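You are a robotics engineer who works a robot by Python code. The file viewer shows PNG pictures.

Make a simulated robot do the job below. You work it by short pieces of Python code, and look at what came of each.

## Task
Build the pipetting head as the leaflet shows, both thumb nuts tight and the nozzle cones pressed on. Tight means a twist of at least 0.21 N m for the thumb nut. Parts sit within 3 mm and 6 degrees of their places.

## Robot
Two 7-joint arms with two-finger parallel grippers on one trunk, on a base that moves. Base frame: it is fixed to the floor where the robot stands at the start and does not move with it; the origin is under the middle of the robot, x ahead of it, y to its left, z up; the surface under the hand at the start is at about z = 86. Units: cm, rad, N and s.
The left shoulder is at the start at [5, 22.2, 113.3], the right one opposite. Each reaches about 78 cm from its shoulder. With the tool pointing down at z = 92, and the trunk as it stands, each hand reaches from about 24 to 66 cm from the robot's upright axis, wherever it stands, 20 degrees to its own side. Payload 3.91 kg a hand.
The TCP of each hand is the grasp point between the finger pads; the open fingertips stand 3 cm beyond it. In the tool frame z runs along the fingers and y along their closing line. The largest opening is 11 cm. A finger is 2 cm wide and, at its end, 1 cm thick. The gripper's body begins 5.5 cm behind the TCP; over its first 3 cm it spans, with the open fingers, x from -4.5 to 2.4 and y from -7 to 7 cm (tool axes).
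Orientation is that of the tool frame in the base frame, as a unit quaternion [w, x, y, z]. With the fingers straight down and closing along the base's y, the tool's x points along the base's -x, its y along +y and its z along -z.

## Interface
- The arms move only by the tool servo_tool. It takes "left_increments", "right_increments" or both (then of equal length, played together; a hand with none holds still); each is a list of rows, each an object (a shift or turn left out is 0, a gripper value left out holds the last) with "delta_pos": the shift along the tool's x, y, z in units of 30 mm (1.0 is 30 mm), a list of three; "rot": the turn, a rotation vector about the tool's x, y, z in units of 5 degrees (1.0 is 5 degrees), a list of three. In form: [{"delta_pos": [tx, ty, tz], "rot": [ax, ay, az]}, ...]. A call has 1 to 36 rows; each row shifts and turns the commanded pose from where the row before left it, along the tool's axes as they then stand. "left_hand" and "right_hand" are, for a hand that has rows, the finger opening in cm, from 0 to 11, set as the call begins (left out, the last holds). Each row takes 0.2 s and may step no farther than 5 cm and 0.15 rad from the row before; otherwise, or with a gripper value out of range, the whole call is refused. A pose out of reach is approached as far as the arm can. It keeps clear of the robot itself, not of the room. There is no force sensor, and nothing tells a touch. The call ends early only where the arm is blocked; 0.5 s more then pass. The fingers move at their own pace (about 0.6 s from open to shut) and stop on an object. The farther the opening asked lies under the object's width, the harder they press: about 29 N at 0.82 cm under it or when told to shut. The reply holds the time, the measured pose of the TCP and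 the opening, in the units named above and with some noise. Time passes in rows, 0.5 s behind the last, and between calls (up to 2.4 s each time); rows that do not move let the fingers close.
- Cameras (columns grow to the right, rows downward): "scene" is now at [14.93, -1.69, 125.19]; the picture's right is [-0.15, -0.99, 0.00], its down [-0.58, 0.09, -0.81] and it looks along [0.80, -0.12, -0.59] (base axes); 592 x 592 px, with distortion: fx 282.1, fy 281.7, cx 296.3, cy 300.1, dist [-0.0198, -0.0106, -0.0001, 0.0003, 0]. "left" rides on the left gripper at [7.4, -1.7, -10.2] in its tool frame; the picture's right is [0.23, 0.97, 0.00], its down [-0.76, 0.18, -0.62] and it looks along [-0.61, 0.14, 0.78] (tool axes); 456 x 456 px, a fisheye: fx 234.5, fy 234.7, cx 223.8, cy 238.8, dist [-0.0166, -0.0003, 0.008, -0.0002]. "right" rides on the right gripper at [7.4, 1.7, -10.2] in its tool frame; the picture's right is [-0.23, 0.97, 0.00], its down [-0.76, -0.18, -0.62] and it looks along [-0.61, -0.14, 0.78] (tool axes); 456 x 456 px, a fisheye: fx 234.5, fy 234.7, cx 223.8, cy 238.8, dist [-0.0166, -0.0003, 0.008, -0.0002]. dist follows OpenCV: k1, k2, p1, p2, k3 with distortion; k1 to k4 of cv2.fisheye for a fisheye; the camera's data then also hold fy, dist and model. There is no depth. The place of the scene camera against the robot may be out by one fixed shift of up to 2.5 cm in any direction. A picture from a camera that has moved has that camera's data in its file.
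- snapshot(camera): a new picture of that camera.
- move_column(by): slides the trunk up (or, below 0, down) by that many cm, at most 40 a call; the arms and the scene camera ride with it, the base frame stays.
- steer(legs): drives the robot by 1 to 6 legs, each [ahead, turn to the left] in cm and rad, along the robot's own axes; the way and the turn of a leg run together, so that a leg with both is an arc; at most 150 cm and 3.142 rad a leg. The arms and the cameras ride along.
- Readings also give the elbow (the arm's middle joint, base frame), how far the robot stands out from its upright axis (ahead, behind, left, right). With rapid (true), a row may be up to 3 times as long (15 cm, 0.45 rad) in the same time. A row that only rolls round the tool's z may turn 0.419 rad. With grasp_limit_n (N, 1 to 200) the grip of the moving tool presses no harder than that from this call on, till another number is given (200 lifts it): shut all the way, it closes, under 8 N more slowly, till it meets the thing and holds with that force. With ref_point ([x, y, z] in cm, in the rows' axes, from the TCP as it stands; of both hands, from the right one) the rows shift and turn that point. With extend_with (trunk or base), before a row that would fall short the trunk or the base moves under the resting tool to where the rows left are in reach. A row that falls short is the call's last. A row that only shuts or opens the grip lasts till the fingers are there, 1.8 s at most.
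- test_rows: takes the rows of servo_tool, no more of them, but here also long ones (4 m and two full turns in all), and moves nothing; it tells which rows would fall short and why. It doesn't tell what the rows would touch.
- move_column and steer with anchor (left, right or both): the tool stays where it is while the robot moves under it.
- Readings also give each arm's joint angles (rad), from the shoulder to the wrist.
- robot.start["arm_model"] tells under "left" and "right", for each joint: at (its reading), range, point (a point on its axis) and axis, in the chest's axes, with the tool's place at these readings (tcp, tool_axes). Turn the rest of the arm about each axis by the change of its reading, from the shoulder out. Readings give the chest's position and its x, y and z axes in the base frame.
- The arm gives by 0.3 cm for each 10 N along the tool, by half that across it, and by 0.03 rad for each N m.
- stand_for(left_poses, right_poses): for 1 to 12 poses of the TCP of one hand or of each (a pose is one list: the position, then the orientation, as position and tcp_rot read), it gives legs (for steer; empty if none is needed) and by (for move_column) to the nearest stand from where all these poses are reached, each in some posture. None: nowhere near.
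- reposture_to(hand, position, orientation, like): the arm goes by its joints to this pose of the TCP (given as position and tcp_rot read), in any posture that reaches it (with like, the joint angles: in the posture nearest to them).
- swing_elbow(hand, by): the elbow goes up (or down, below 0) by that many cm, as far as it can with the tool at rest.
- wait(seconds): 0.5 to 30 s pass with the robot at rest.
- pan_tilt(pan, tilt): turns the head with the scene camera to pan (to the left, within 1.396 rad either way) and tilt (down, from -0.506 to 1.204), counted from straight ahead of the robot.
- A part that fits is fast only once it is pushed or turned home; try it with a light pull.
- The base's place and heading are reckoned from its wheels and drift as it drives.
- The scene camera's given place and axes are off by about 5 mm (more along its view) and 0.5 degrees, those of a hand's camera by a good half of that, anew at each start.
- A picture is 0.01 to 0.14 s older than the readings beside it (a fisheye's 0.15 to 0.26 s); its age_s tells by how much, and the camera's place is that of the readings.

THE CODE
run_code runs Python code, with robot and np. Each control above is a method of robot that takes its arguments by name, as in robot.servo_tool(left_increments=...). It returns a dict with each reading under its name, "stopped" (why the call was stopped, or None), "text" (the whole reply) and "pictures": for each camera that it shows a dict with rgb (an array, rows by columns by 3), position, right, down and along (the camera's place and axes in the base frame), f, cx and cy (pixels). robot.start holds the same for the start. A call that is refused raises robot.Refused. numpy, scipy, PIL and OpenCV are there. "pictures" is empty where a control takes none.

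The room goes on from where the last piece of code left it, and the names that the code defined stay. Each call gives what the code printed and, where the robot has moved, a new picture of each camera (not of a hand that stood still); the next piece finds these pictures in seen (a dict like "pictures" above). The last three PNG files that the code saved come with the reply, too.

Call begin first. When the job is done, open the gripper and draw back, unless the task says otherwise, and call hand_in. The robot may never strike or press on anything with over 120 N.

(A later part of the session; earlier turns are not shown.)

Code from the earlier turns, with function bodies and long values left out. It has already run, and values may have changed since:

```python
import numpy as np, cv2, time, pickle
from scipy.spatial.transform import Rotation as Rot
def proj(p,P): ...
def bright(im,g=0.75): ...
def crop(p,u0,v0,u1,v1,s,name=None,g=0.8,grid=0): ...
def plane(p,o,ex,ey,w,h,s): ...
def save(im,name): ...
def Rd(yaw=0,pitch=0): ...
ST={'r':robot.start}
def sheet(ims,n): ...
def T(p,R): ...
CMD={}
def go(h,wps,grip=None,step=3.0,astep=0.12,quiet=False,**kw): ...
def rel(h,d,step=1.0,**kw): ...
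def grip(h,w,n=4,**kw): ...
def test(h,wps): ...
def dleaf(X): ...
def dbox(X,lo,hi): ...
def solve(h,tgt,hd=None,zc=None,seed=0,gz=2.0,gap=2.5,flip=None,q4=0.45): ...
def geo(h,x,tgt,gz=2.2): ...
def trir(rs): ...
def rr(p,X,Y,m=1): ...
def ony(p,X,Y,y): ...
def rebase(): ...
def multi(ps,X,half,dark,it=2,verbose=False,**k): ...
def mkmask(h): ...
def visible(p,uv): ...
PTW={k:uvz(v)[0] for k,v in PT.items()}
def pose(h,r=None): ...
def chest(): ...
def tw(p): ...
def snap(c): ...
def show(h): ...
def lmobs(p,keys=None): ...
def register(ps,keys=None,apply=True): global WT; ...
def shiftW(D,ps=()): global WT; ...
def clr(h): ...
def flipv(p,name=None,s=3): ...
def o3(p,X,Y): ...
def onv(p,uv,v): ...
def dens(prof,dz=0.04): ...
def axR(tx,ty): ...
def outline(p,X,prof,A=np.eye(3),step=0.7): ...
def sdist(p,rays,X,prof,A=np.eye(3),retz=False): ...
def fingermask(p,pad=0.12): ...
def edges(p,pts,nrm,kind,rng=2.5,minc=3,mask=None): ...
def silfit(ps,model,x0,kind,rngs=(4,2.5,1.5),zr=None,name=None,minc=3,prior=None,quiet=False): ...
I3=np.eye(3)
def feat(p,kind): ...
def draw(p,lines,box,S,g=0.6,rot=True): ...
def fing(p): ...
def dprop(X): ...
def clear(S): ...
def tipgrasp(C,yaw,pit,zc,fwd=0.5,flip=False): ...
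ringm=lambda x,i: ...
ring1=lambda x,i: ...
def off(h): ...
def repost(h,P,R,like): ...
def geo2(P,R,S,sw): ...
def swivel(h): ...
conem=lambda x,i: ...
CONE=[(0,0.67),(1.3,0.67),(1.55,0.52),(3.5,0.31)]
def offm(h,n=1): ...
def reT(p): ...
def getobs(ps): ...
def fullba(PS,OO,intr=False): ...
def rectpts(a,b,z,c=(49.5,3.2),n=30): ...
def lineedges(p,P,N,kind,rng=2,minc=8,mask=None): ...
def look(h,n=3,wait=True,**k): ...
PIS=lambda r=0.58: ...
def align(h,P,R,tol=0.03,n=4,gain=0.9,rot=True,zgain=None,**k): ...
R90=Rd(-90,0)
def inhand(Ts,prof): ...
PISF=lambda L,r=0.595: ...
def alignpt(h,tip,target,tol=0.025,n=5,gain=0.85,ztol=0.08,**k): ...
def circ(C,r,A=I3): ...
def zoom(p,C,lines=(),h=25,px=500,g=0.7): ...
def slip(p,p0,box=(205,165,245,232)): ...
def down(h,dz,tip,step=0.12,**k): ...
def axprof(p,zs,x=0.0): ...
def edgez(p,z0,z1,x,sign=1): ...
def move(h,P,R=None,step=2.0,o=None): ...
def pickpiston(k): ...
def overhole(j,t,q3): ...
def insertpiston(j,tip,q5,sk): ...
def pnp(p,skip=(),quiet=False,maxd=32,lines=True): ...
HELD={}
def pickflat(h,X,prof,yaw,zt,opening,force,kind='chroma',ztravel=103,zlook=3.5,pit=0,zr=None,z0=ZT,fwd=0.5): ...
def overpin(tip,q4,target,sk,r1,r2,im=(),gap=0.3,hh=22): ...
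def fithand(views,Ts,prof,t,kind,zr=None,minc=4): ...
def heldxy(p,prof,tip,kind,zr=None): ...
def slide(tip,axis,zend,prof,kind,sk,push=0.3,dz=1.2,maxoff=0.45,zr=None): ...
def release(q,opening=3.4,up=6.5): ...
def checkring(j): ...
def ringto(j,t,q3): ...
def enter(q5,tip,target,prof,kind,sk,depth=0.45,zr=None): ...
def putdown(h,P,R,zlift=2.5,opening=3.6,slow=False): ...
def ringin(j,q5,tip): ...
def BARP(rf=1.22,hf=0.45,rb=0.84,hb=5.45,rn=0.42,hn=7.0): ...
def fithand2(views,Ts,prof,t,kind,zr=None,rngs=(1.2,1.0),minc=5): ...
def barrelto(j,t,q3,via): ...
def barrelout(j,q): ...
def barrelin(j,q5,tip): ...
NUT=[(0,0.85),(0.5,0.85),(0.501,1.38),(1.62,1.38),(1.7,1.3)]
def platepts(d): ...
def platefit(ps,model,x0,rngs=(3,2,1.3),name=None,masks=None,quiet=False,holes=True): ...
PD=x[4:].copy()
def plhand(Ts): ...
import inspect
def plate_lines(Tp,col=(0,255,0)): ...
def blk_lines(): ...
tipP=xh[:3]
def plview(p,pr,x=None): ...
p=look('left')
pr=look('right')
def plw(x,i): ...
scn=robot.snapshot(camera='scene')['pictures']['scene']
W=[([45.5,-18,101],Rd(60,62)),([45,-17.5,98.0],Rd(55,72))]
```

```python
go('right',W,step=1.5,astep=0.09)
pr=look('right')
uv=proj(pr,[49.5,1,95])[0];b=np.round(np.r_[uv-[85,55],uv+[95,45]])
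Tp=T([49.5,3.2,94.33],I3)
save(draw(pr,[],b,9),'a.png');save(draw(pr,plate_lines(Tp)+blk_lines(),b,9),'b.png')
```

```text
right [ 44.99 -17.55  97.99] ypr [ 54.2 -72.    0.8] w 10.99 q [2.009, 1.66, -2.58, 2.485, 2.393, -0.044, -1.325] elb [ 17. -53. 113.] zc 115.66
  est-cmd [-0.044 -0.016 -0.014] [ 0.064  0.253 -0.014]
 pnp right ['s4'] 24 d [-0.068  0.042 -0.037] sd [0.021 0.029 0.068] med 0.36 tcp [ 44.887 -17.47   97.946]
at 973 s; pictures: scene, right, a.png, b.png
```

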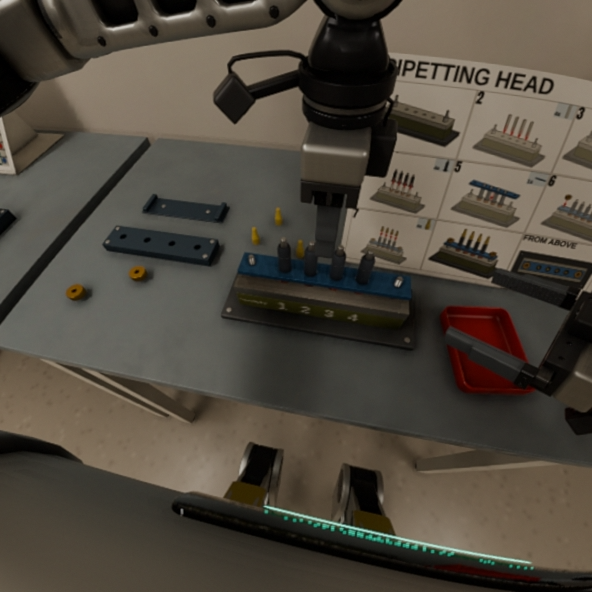

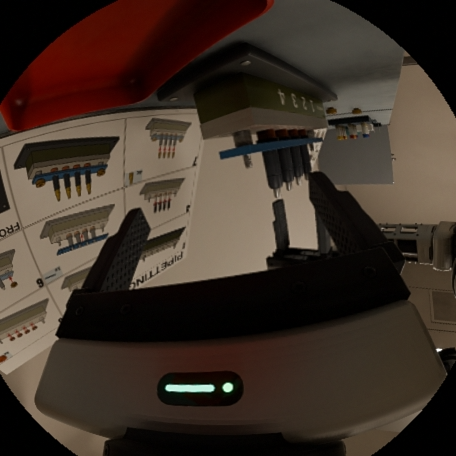

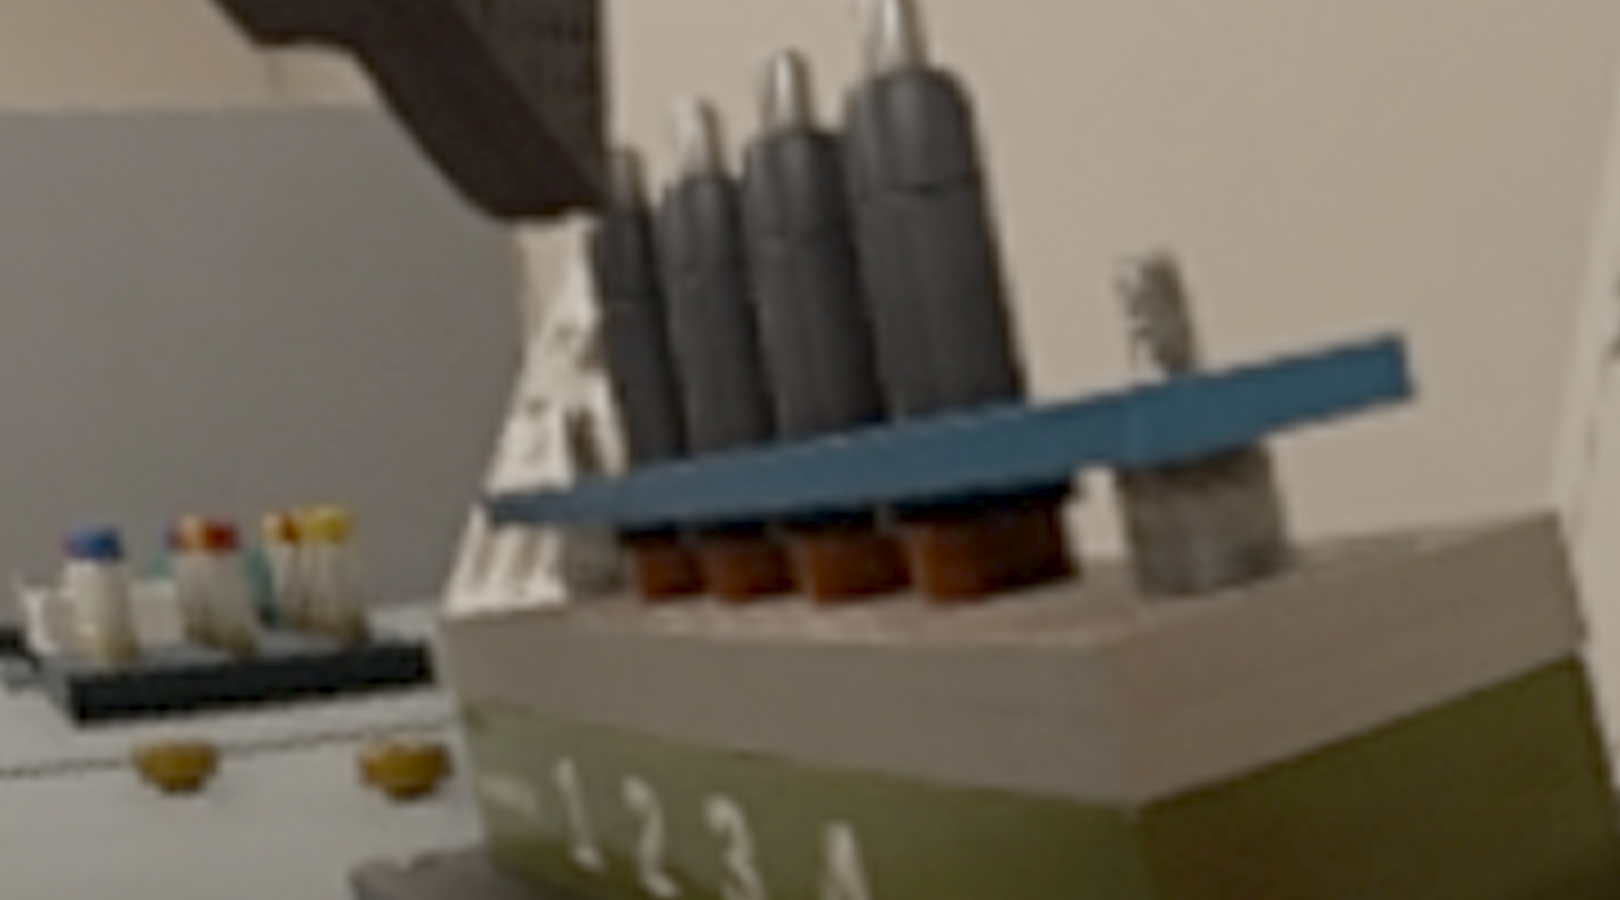

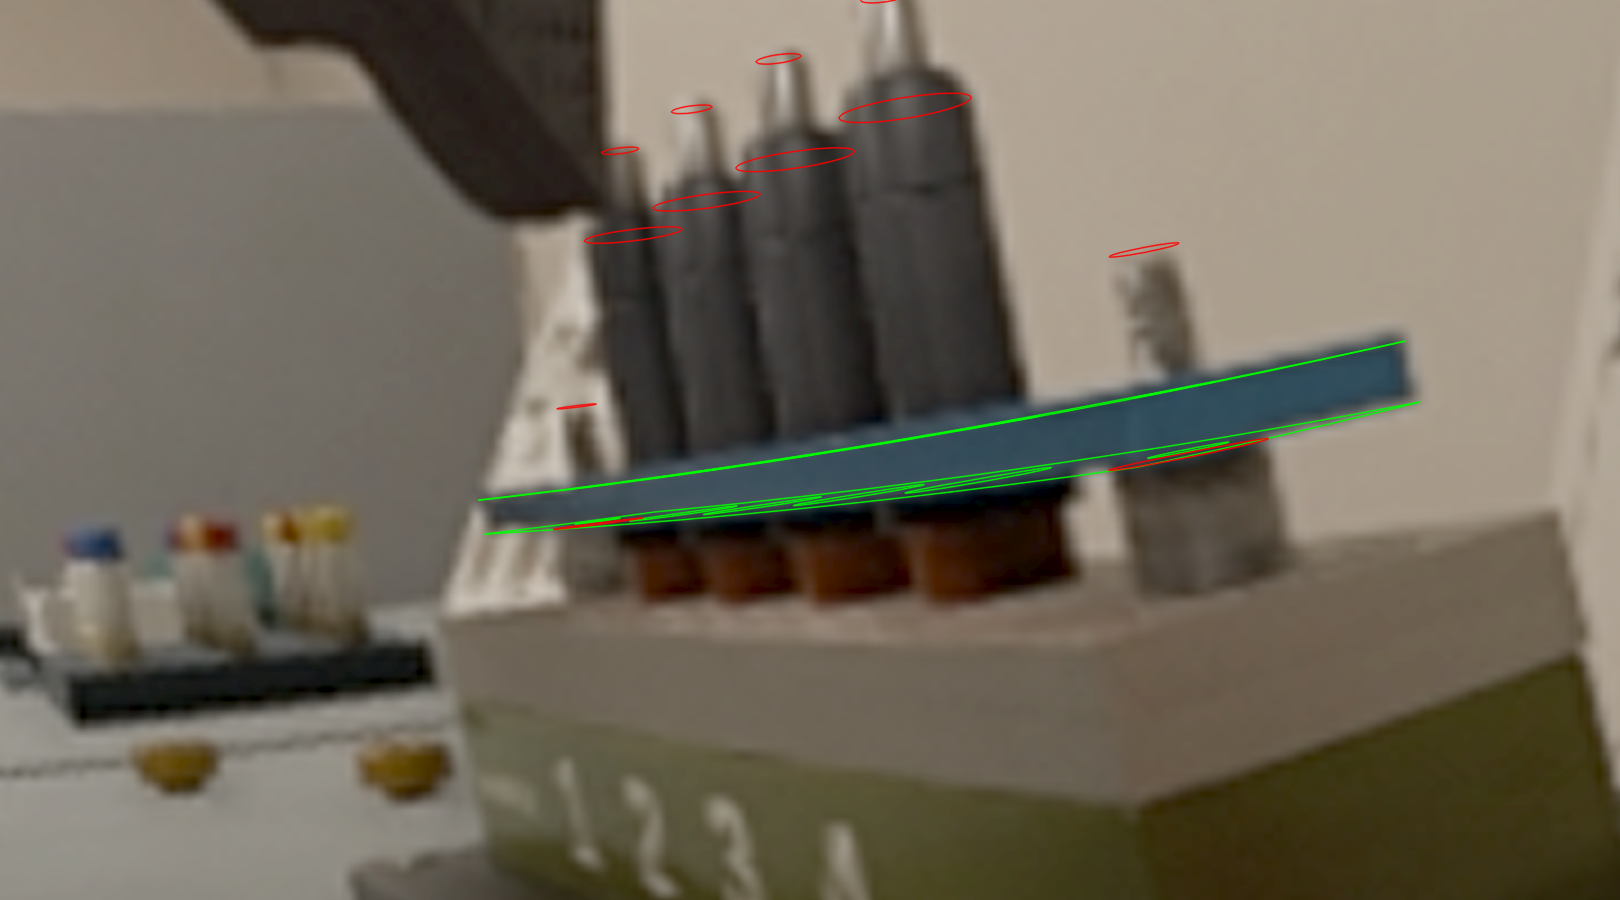

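```python
im=np.ascontiguousarray(pr['rgb'][::-1,::-1])
save(crop(im,320,110,456,340,6,g=0.7),'a.png')
scn=robot.snapshot(camera='scene')['pictures']['scene']
save(crop(scn['rgb'],350,150,592,300,6,g=0.8),'b.png')
print(NUT,CONE,PTW)
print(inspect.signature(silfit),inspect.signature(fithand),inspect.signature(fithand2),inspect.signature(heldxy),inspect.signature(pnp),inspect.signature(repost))
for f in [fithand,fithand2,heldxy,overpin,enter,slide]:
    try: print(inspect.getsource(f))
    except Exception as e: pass
```

```text
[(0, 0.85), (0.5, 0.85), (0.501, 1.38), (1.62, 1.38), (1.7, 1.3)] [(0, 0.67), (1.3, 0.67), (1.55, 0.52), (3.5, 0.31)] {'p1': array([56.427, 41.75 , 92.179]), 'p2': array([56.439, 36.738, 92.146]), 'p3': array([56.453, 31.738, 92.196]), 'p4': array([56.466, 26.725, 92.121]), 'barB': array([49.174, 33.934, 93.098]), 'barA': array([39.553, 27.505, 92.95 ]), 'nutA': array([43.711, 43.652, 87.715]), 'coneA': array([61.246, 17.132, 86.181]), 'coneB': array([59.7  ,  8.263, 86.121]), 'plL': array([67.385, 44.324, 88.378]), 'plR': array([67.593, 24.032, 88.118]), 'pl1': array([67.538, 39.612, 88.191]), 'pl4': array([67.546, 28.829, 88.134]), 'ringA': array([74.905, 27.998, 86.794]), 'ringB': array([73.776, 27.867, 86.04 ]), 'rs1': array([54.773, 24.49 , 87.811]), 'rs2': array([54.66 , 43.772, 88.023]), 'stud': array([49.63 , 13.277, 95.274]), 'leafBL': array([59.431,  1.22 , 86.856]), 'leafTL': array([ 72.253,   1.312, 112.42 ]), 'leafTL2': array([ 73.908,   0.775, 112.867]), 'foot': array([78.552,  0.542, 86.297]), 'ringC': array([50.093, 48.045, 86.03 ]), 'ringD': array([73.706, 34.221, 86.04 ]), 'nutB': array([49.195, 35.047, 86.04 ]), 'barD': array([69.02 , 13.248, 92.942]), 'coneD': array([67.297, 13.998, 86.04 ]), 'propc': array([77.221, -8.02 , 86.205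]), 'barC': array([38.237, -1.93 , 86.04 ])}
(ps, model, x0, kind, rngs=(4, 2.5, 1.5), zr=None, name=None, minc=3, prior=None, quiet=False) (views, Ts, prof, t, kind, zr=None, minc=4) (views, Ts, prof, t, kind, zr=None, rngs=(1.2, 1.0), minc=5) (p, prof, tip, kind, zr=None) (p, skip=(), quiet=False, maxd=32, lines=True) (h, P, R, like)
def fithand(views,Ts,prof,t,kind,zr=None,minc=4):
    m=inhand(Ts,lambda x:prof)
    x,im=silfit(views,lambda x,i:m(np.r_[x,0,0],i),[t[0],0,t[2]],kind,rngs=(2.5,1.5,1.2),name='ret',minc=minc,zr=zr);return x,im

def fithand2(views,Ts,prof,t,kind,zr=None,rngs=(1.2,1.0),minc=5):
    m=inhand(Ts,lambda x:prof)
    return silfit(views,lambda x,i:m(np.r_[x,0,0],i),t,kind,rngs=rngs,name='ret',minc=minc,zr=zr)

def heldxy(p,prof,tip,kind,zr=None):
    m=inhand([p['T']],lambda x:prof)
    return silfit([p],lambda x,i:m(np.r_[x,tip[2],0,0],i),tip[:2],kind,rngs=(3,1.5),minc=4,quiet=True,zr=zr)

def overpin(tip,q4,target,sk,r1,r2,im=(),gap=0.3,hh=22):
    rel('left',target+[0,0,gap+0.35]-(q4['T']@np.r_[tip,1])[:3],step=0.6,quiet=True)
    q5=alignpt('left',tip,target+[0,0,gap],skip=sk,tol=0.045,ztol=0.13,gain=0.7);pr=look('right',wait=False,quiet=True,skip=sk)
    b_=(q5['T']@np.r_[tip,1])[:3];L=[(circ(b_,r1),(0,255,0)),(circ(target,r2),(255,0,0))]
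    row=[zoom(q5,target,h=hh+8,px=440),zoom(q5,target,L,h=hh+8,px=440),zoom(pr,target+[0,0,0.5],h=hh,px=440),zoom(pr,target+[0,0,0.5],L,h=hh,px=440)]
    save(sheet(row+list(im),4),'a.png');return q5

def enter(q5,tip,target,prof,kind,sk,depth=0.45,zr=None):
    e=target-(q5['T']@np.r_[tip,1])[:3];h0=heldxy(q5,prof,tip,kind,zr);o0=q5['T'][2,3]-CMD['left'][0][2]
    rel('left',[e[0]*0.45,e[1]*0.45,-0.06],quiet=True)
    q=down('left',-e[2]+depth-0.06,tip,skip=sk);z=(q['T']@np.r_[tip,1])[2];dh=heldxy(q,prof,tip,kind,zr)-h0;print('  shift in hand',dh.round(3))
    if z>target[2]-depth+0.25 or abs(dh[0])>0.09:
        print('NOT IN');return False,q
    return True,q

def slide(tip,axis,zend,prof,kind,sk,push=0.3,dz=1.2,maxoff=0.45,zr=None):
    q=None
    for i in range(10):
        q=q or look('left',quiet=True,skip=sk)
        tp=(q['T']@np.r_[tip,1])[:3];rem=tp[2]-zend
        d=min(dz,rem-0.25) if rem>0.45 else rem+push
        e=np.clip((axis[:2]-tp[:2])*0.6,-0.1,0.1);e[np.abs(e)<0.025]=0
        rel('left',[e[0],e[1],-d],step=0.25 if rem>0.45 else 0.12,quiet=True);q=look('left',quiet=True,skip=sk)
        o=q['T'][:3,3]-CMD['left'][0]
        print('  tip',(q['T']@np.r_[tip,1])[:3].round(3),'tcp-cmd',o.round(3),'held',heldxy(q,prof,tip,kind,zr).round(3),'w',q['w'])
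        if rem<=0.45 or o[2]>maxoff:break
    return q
at 973 s; pictures: a.png, b.png
```

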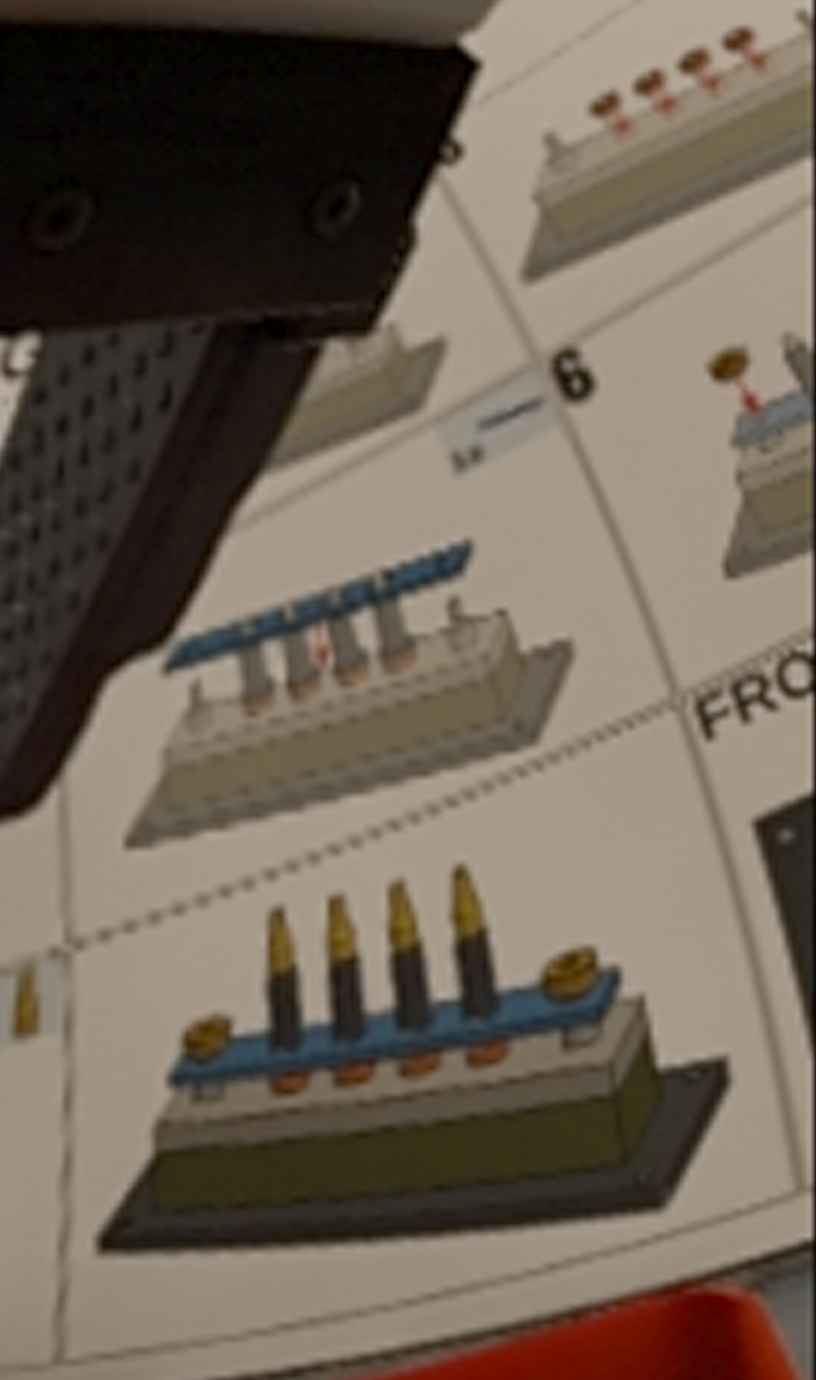

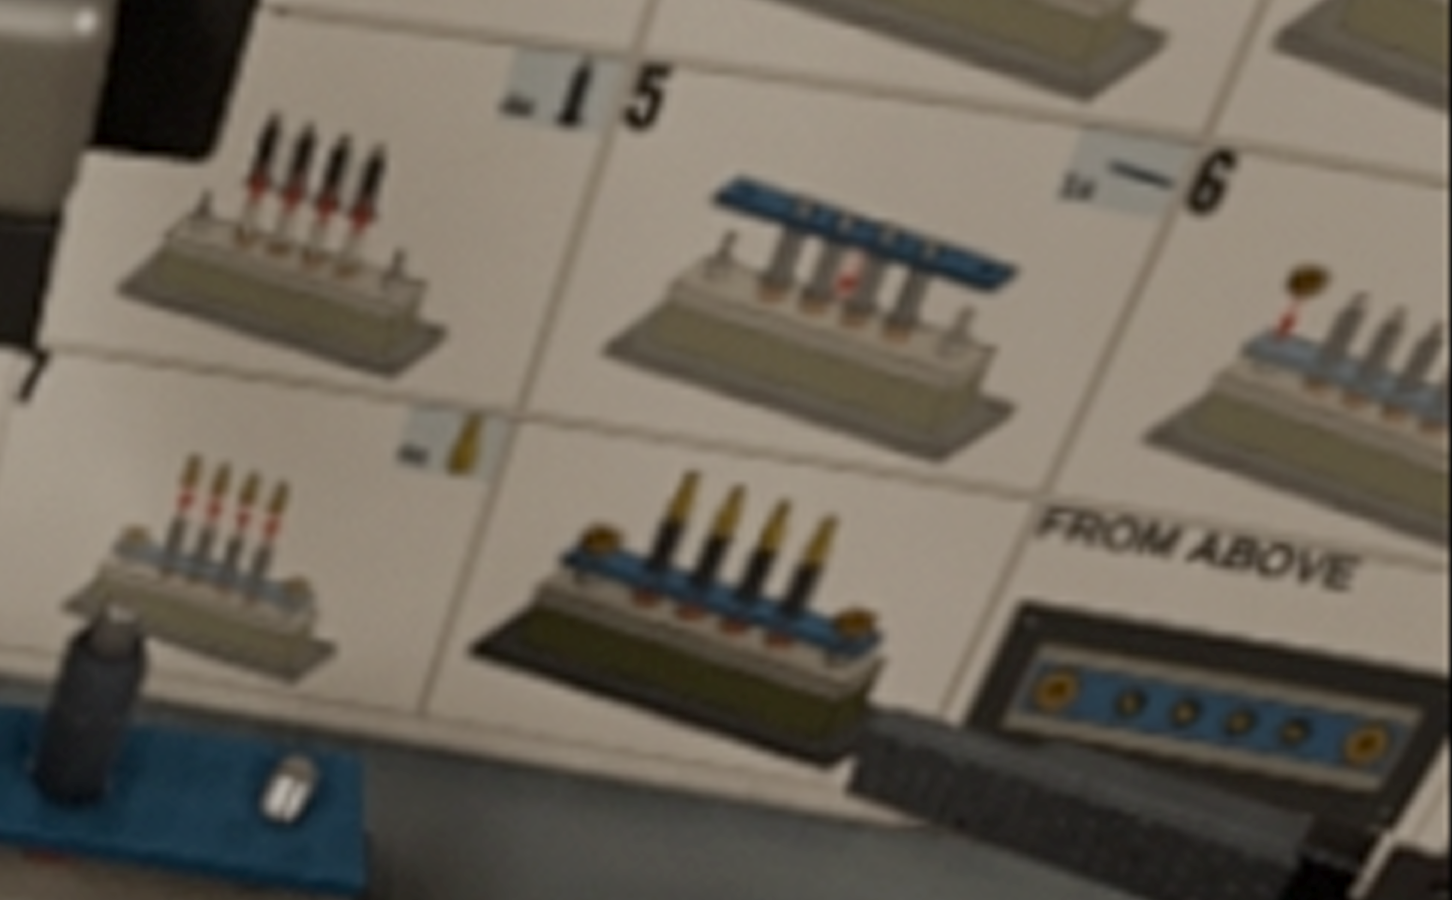

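```python
go('left',[([52,-2,105.0],Rd(-122,0))],step=1.5,grip=2.7,quiet=True)
p=look('left');pr=look('right');
Tt=p['T']
def toolplane(pv,Tt,axis='y',half=7,z0=-9,z1=4,s=70,off=0):
    ex=Tt[:3,1] if axis=='y' else Tt[:3,0];ez=Tt[:3,2];en=Tt[:3,0] if axis=='y' else Tt[:3,1]
    o=bright(plane(pv,Tt[:3,3]-ex*half+ez*z0+en*off,ex,ez,2*half,z1-z0,s),0.7)
    for z in range(z0,z1+1):
        cv2.putText(o,str(z),(2,int((z-z0)*s)+4),0,0.5,(0,255,0),1)
        for y in range(-half,half+1):cv2.circle(o,(int((y+half)*s),int((z-z0)*s)),2,(255,0,0) if y else (0,255,0),-1)
    return o
save(toolplane(pr,Tt,off=-1.0),'a.png');print(p['w'],pr['position'])
```

```text
pnp left [] 40 d [-0.089 -0.    -0.022] sd [0.06  0.041 0.048] med 0.21 tcp [ 51.746  -1.901 105.173]
 pnp right [] 23 d [-0.018 -0.006 -0.037] sd [0.025 0.06  0.078] med 0.55 tcp [ 44.915 -17.51   97.936]
2.71 [ 36.661 -26.279  94.254]
at 975 s; pictures: scene, left, a.png
```

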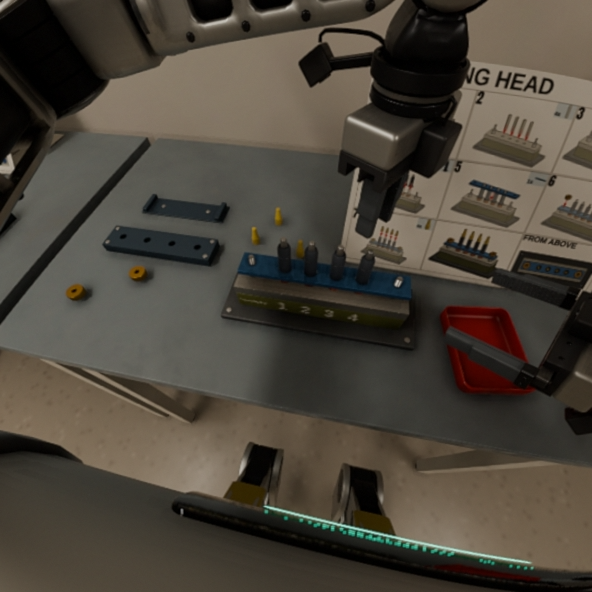

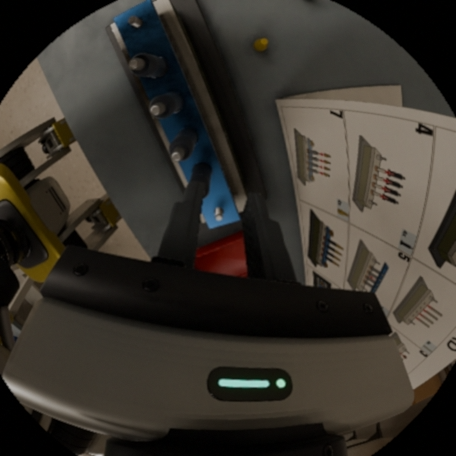

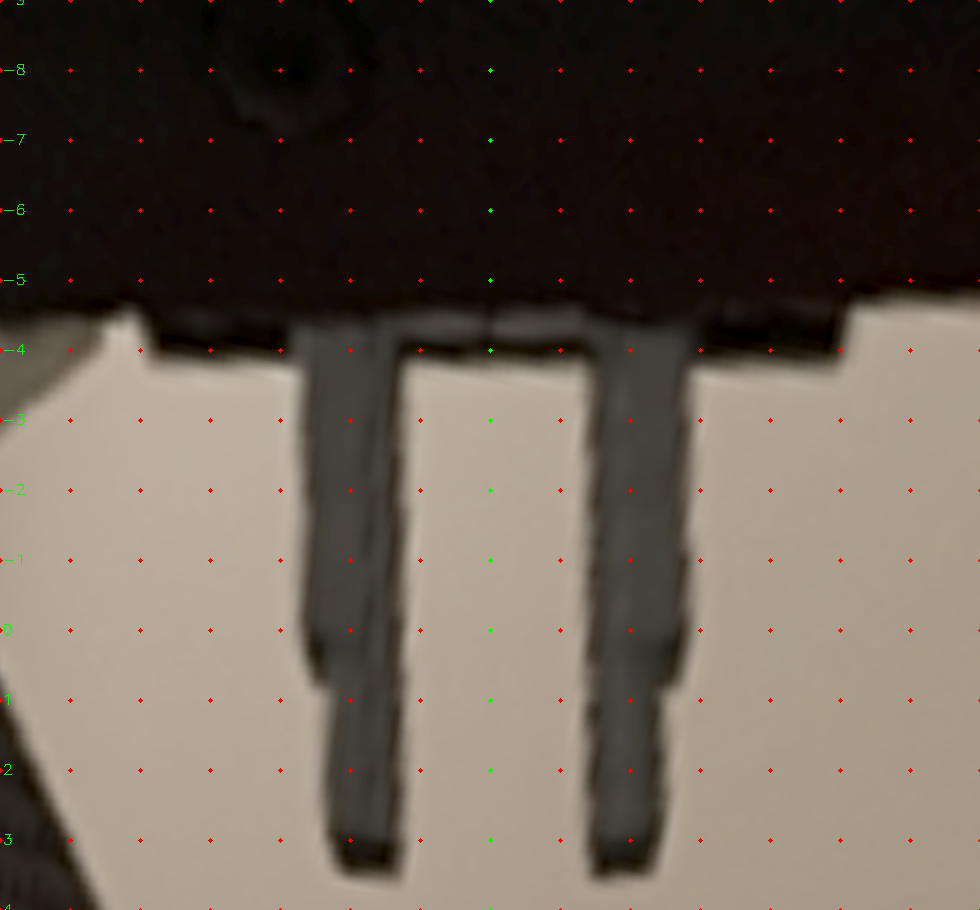

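```python
ZP=94.38
go('left',[([50,12,106],R90),([49.2,35.05,104],R90)],step=2.5,quiet=True,grip=4.4)
tN,q3,im=pickflat('left',PTW['nutB'],NUT,-90,0.42,4.4,18,kind='chroma',ztravel=100,zr=(1.3,1.8))
print(q3['w'])
save(np.hstack([cv2.resize(im,(700,700)),zoom(q3,(q3['T']@np.r_[tN,1])[:3],h=50,px=700)]),'a.png')
```

```text
pick e [ 0.056  0.442 -3.456] part [49.222 35.281]
  pick e [ 0.104 -0.289 -0.159] part [49.188 35.226]
  pick e [ 0.076 -0.104 -0.066] part [49.208 35.208]
  pick e [-0.033 -0.057  0.007] part [49.177 35.188]
  foot in tool [-0.039 -0.046  3.413]
width 2.69
2.69
at 990 s; pictures: scene, left, a.png
```

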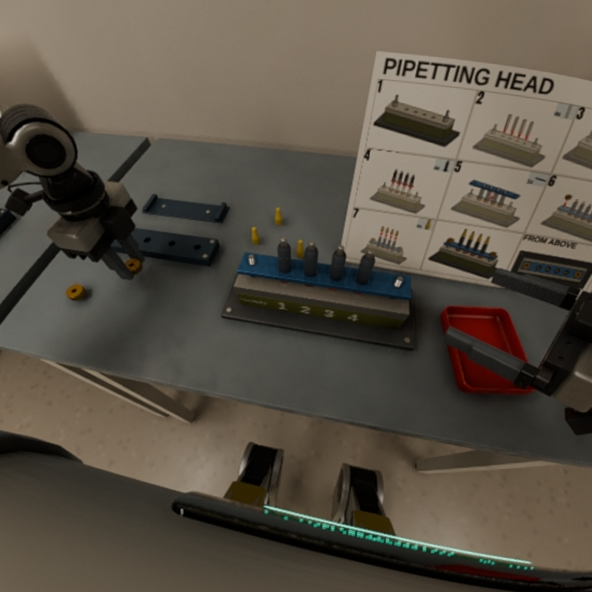

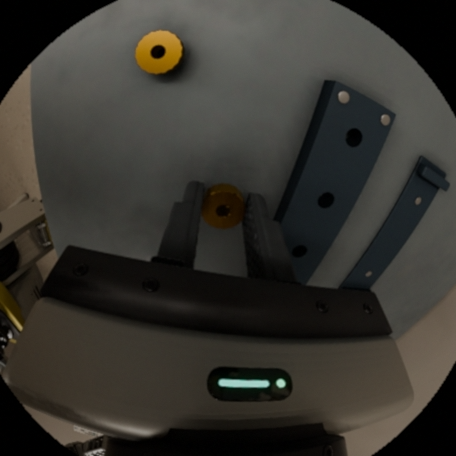

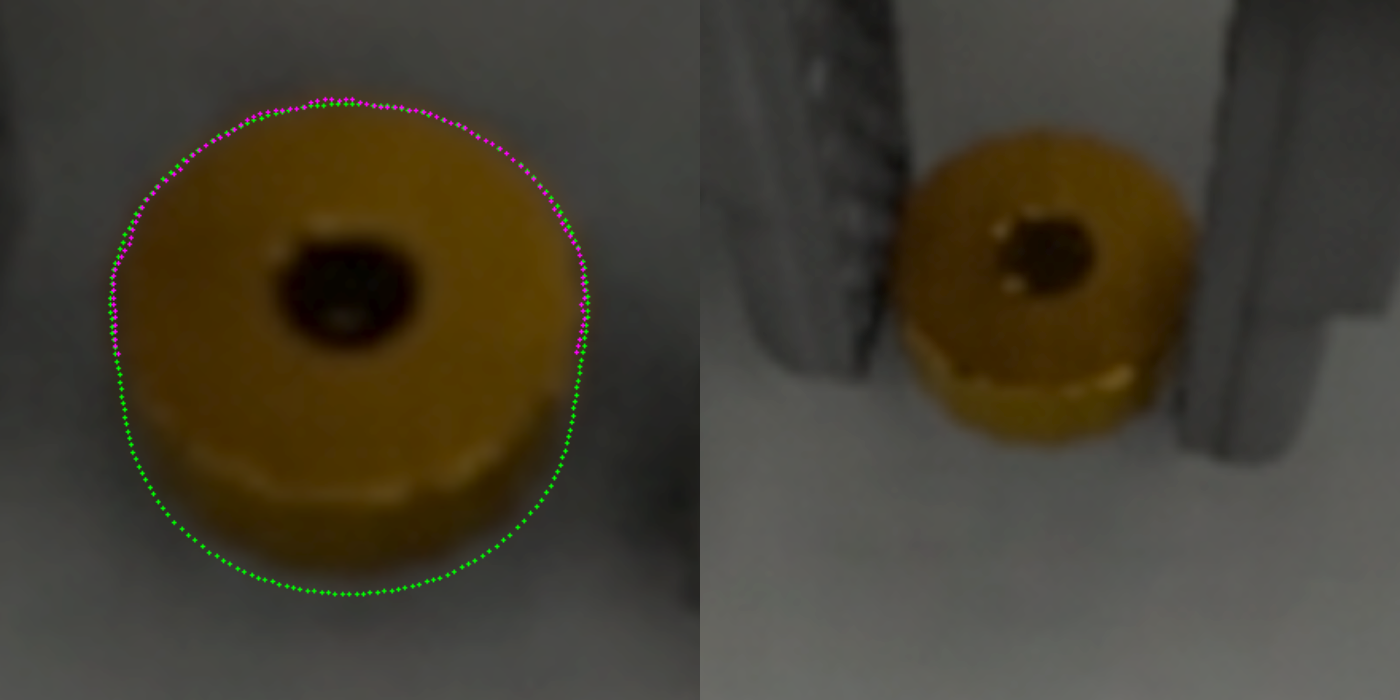

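```python
NUT=[(0,0.85),(0.72,0.85),(0.721,1.37),(1.62,1.37),(1.7,1.3)]
tip=np.array([tN[0],-0.02,tN[2]+0.05]);HELD['left']=(tip,NUT)
STUD=[np.array([49.5,13.42,95.8]),np.array([49.5,-7.02,95.8])]
W=[([49.2,35,105.5],R90),([49.7,5,105.5],R90),([49.7,-7.0,105.0],Rd(-123,0)),([49.7,-7.0,100.8],Rd(-123,0))]
print(test('left',W)['text'])
go('left',W,step=2.5)
p=look('left');pr=look('right')
b_=(p['T']@np.r_[tip,1])[:3];print(b_)
def nutlines(b,col=(0,255,0),A=I3): return [(circ(np.array(b)+A@[0,0,z],r,A),col) for z,r in ((0,0.85),(0.72,1.37),(1.7,1.33),(1.7,0.42))]
def studlines(s): return [(circ(s,0.3),(255,0,0)),(circ([s[0],s[1],ZP],0.385),(255,0,0))]
L=nutlines(b_)+studlines(STUD[1])
save(sheet([zoom(p,STUD[1]+[0,0,1],h=40,px=700),zoom(p,STUD[1]+[0,0,1],L,h=40,px=700),zoom(pr,STUD[1]+[0,0,1],h=32,px=700),zoom(pr,STUD[1]+[0,0,1],L,h=32,px=700)],2),'a.png')
```

```text
every row is in reach
every row is in reach
left [ 49.41  -7.06 100.79] ypr [-123.2   -0.2    0.3] w 2.69 q [1.649, 0.087, -1.515, 1.651, 1.651, -1.621, -0.576] elb [ 48.  22. 118.] zc 115.68
  est-cmd [-0.239 -0.074  0.021] [-0.342 -0.135 -0.191]
 pnp left ['s4'] 31 d [-0.068 -0.021 -0.061] sd [0.025 0.021 0.033] med 0.16 tcp [ 49.393  -7.048 100.801]
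 pnp right [] 24 d [-0.019 -0.003 -0.076] sd [0.024 0.061 0.078] med 0.50 tcp [ 44.92  -17.495  97.939]
[49.361 -7.085 97.337]
at 997 s; pictures: scene, left, a.png
```

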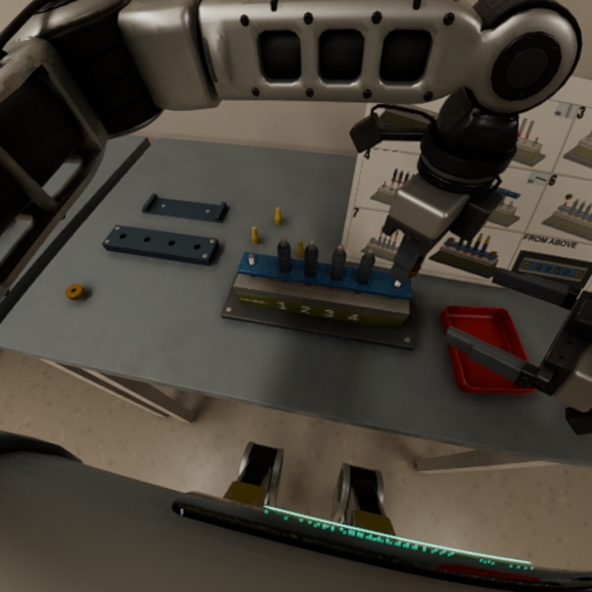

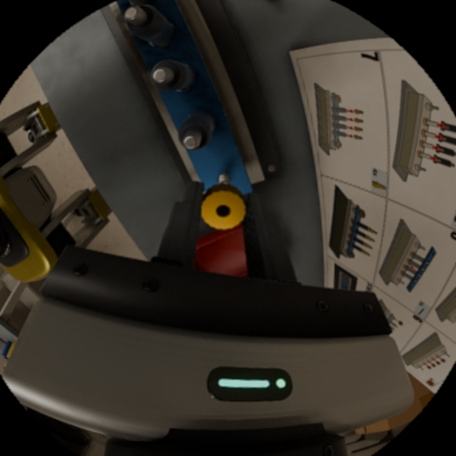

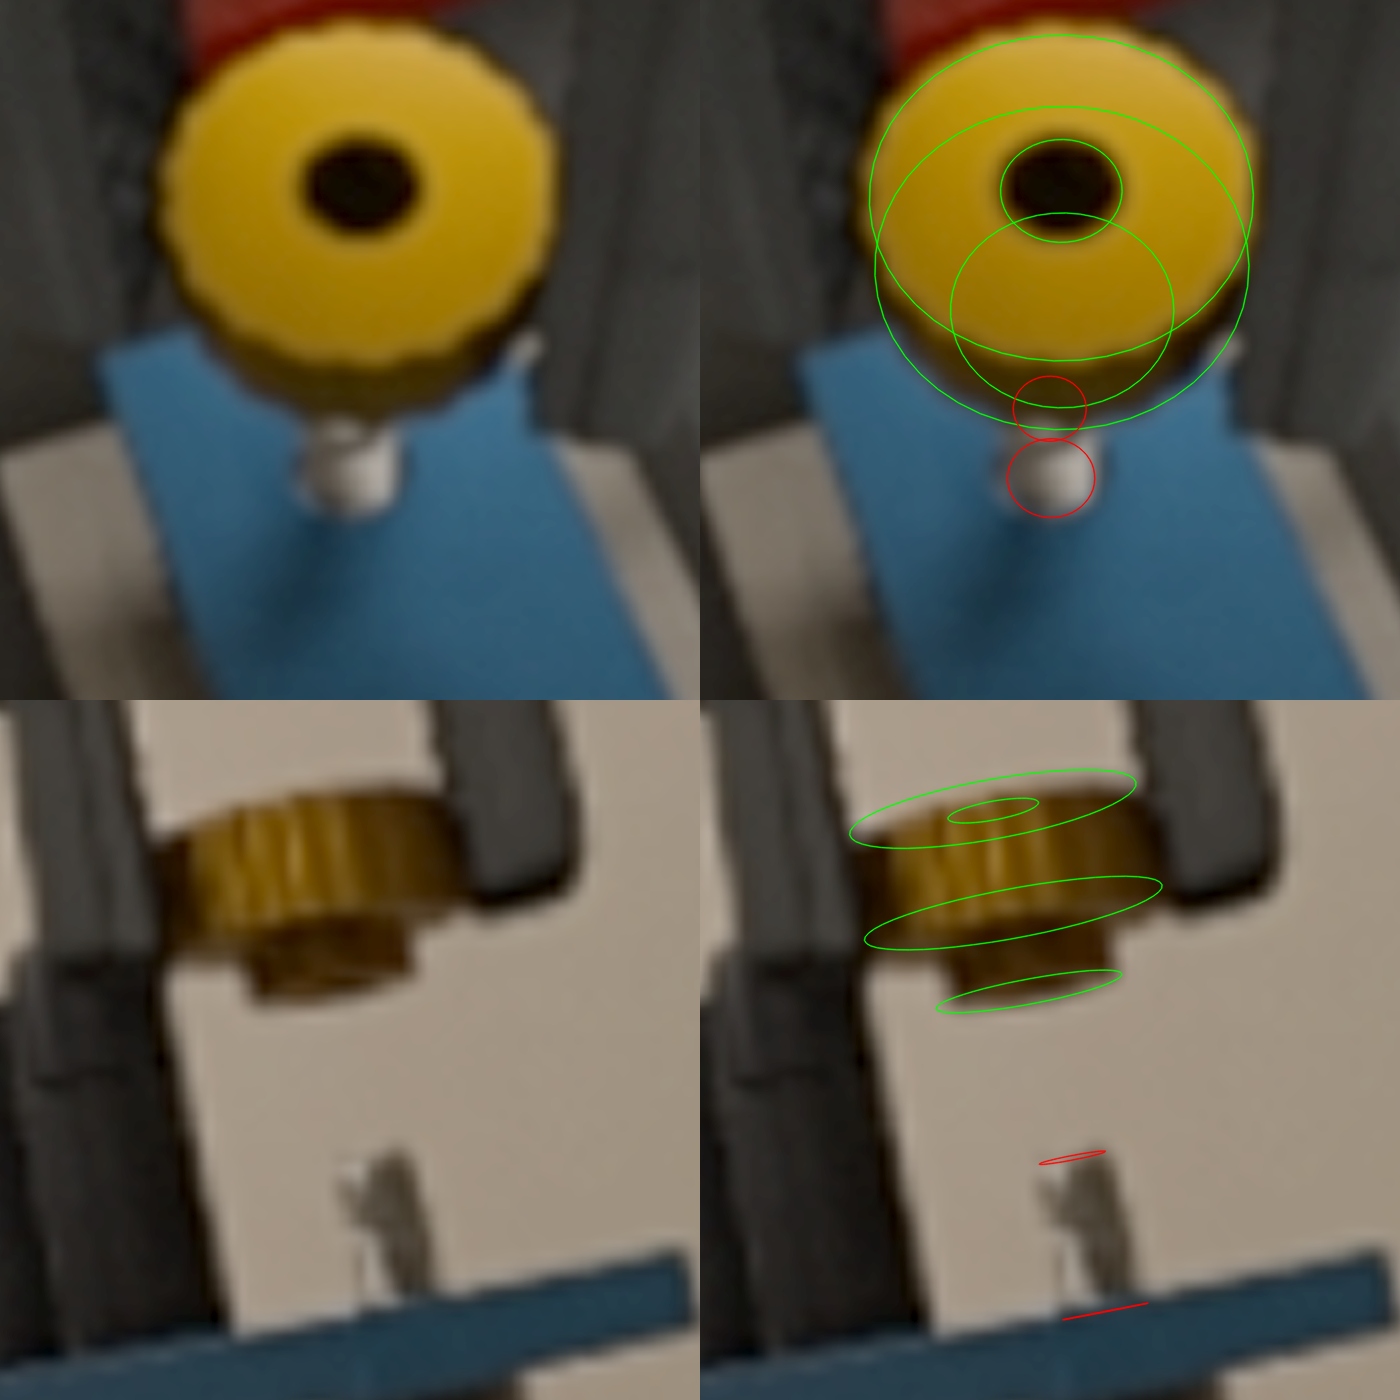

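```python
def yawof(R): return np.degrees(np.arctan2(-R[1,0],-R[0,0]))
YW={'y':-123.0}
def turn(y1,dz=0,P=None,ecc=(0,0),deg=12,grip_=None,**kw):
    "roll the left hand to yaw y1 (unwrapped, deg); P: commanded place of the nut axis"
    y0=YW['y'];P0=CMD['left'][0]+Rd(y0,0)@np.r_[ecc,0];P1=(P0 if P is None else np.array(P,float))+[0,0,dz]
    n=max(1,int(np.ceil(abs(y1-y0)/30)));W=[]
    for k in range(1,n+1):
        f=k/n;R=Rd(y0+(y1-y0)*f,0);W.append((P0+(P1-P0)*f-R@np.r_[ecc,0],R))
    go('left',W,step=0.5,astep=np.radians(deg),quiet=True,grip=grip_,**kw);YW['y']=y1
def wrap(a): return (a+180)%360-180
print(test('left',[(CMD['left'][0],Rd(y,0)) for y in (-90,-45,0,30,60,30,0,-45,-90,-135,-180,-210,-240)])['text'])
print(ST['r'].keys())
```

```text
every row is in reach
every row is in reach
dict_keys(['stopped', 'text', 't', 'left_position', 'left_tcp_rot', 'left_grip_width', 'left_joint angles', 'left_elbow', 'right_position', 'right_tcp_rot', 'right_grip_width', 'right_joint angles', 'right_elbow', 'trunk travel left (down, up)', 'robot x, y, heading', 'stands out', 'chest position', 'chest axes', 'head pan, tilt', 'pictures'])
at 997 s; pictures: scene
```

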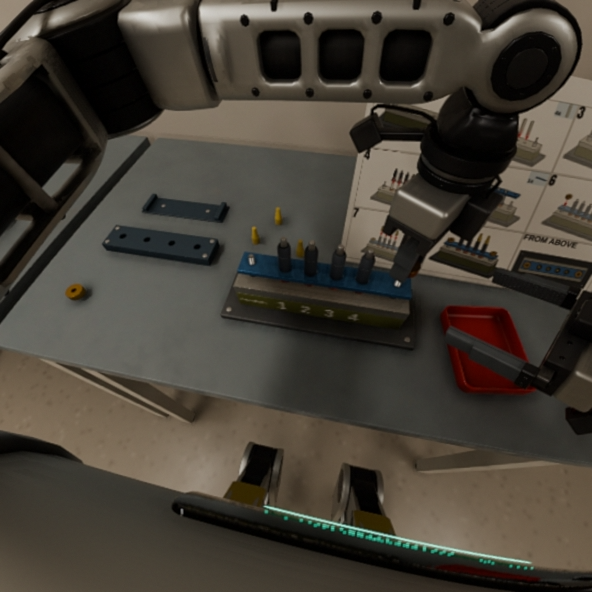

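```python
DRY=[]
def rec(y):
    p=look('left',quiet=True);pr=look('right',quiet=True,wait=False)
    o=p['T'][:3,3]-CMD['left'][0]
    print('yaw',y,'err',round(wrap(yawof(p['T'])-y),2),round(wrap(yawof(p['T0'])-y),2),'tcp-cmd',o.round(3),'kin-cmd',(p['T0'][:3,3]-CMD['left'][0]).round(3),'tilt',np.degrees(p['T'][:2,2]).round(2),'q',np.round(ST['r']['left_joint angles'],2),'w',p['w'])
    return p,pr
for y in (-33,57,-33,-123,-213,-240):
    turn(y,deg=8);DRY.append((y,)+rec(y))
ims=[]
for y,p,pr in DRY:
    b_=(p['T']@np.r_[tip,1])[:3];L=nutlines(b_)+studlines(STUD[1])
    ims+=[zoom(p,STUD[1]+[0,0,1],L,h=40,px=450),zoom(pr,STUD[1]+[0,0,1],L,h=28,px=450)]
save(sheet(ims,4),'a.png')
```

```text
yaw -33 err -0.35 -0.37 tcp-cmd [-0.39  -0.049  0.001] kin-cmd [-0.302  0.024 -0.013] tilt [ 0.19 -0.05] q [ 1.68  0.09 -1.56  1.65  1.68 -1.58  0.99] w 2.69
yaw 57 err -0.18 -0.2 tcp-cmd [-0.243 -0.146  0.081] kin-cmd [-0.168 -0.103  0.154] tilt [ 0.12 -0.05] q [ 1.74  0.08 -1.61  1.65  1.73 -1.54  2.55] w 2.69
yaw -33 err 0.01 0.03 tcp-cmd [-0.339 -0.105  0.061] kin-cmd [-0.268 -0.028  0.077] tilt [ 0.26 -0.13] q [ 1.68  0.09 -1.55  1.65  1.68 -1.59  1.  ] w 2.69
yaw -123 err -0.2 -0.13 tcp-cmd [-0.258 -0.153  0.079] kin-cmd [-0.148 -0.091  0.086] tilt [-0.26 -0.09] q [ 1.63  0.08 -1.5   1.64  1.64 -1.64 -0.58] w 2.69
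yaw -213 err -0.15 -0.04 tcp-cmd [-0.32  -0.054  0.129] kin-cmd [-0.259 -0.043  0.088] tilt [-0.14 -0.04] q [ 1.61  0.08 -1.47  1.65  1.62 -1.67 -2.14] w 2.69
yaw -240 err -0.18 -0.11 tcp-cmd [-0.333 -0.156  0.099] kin-cmd [-0.224 -0.091  0.059] tilt [0.03 0.13] q [ 1.61  0.08 -1.48  1.65  1.61 -1.67 -2.62] w 2.69
at 1015 s; pictures: scene, left, a.png
```

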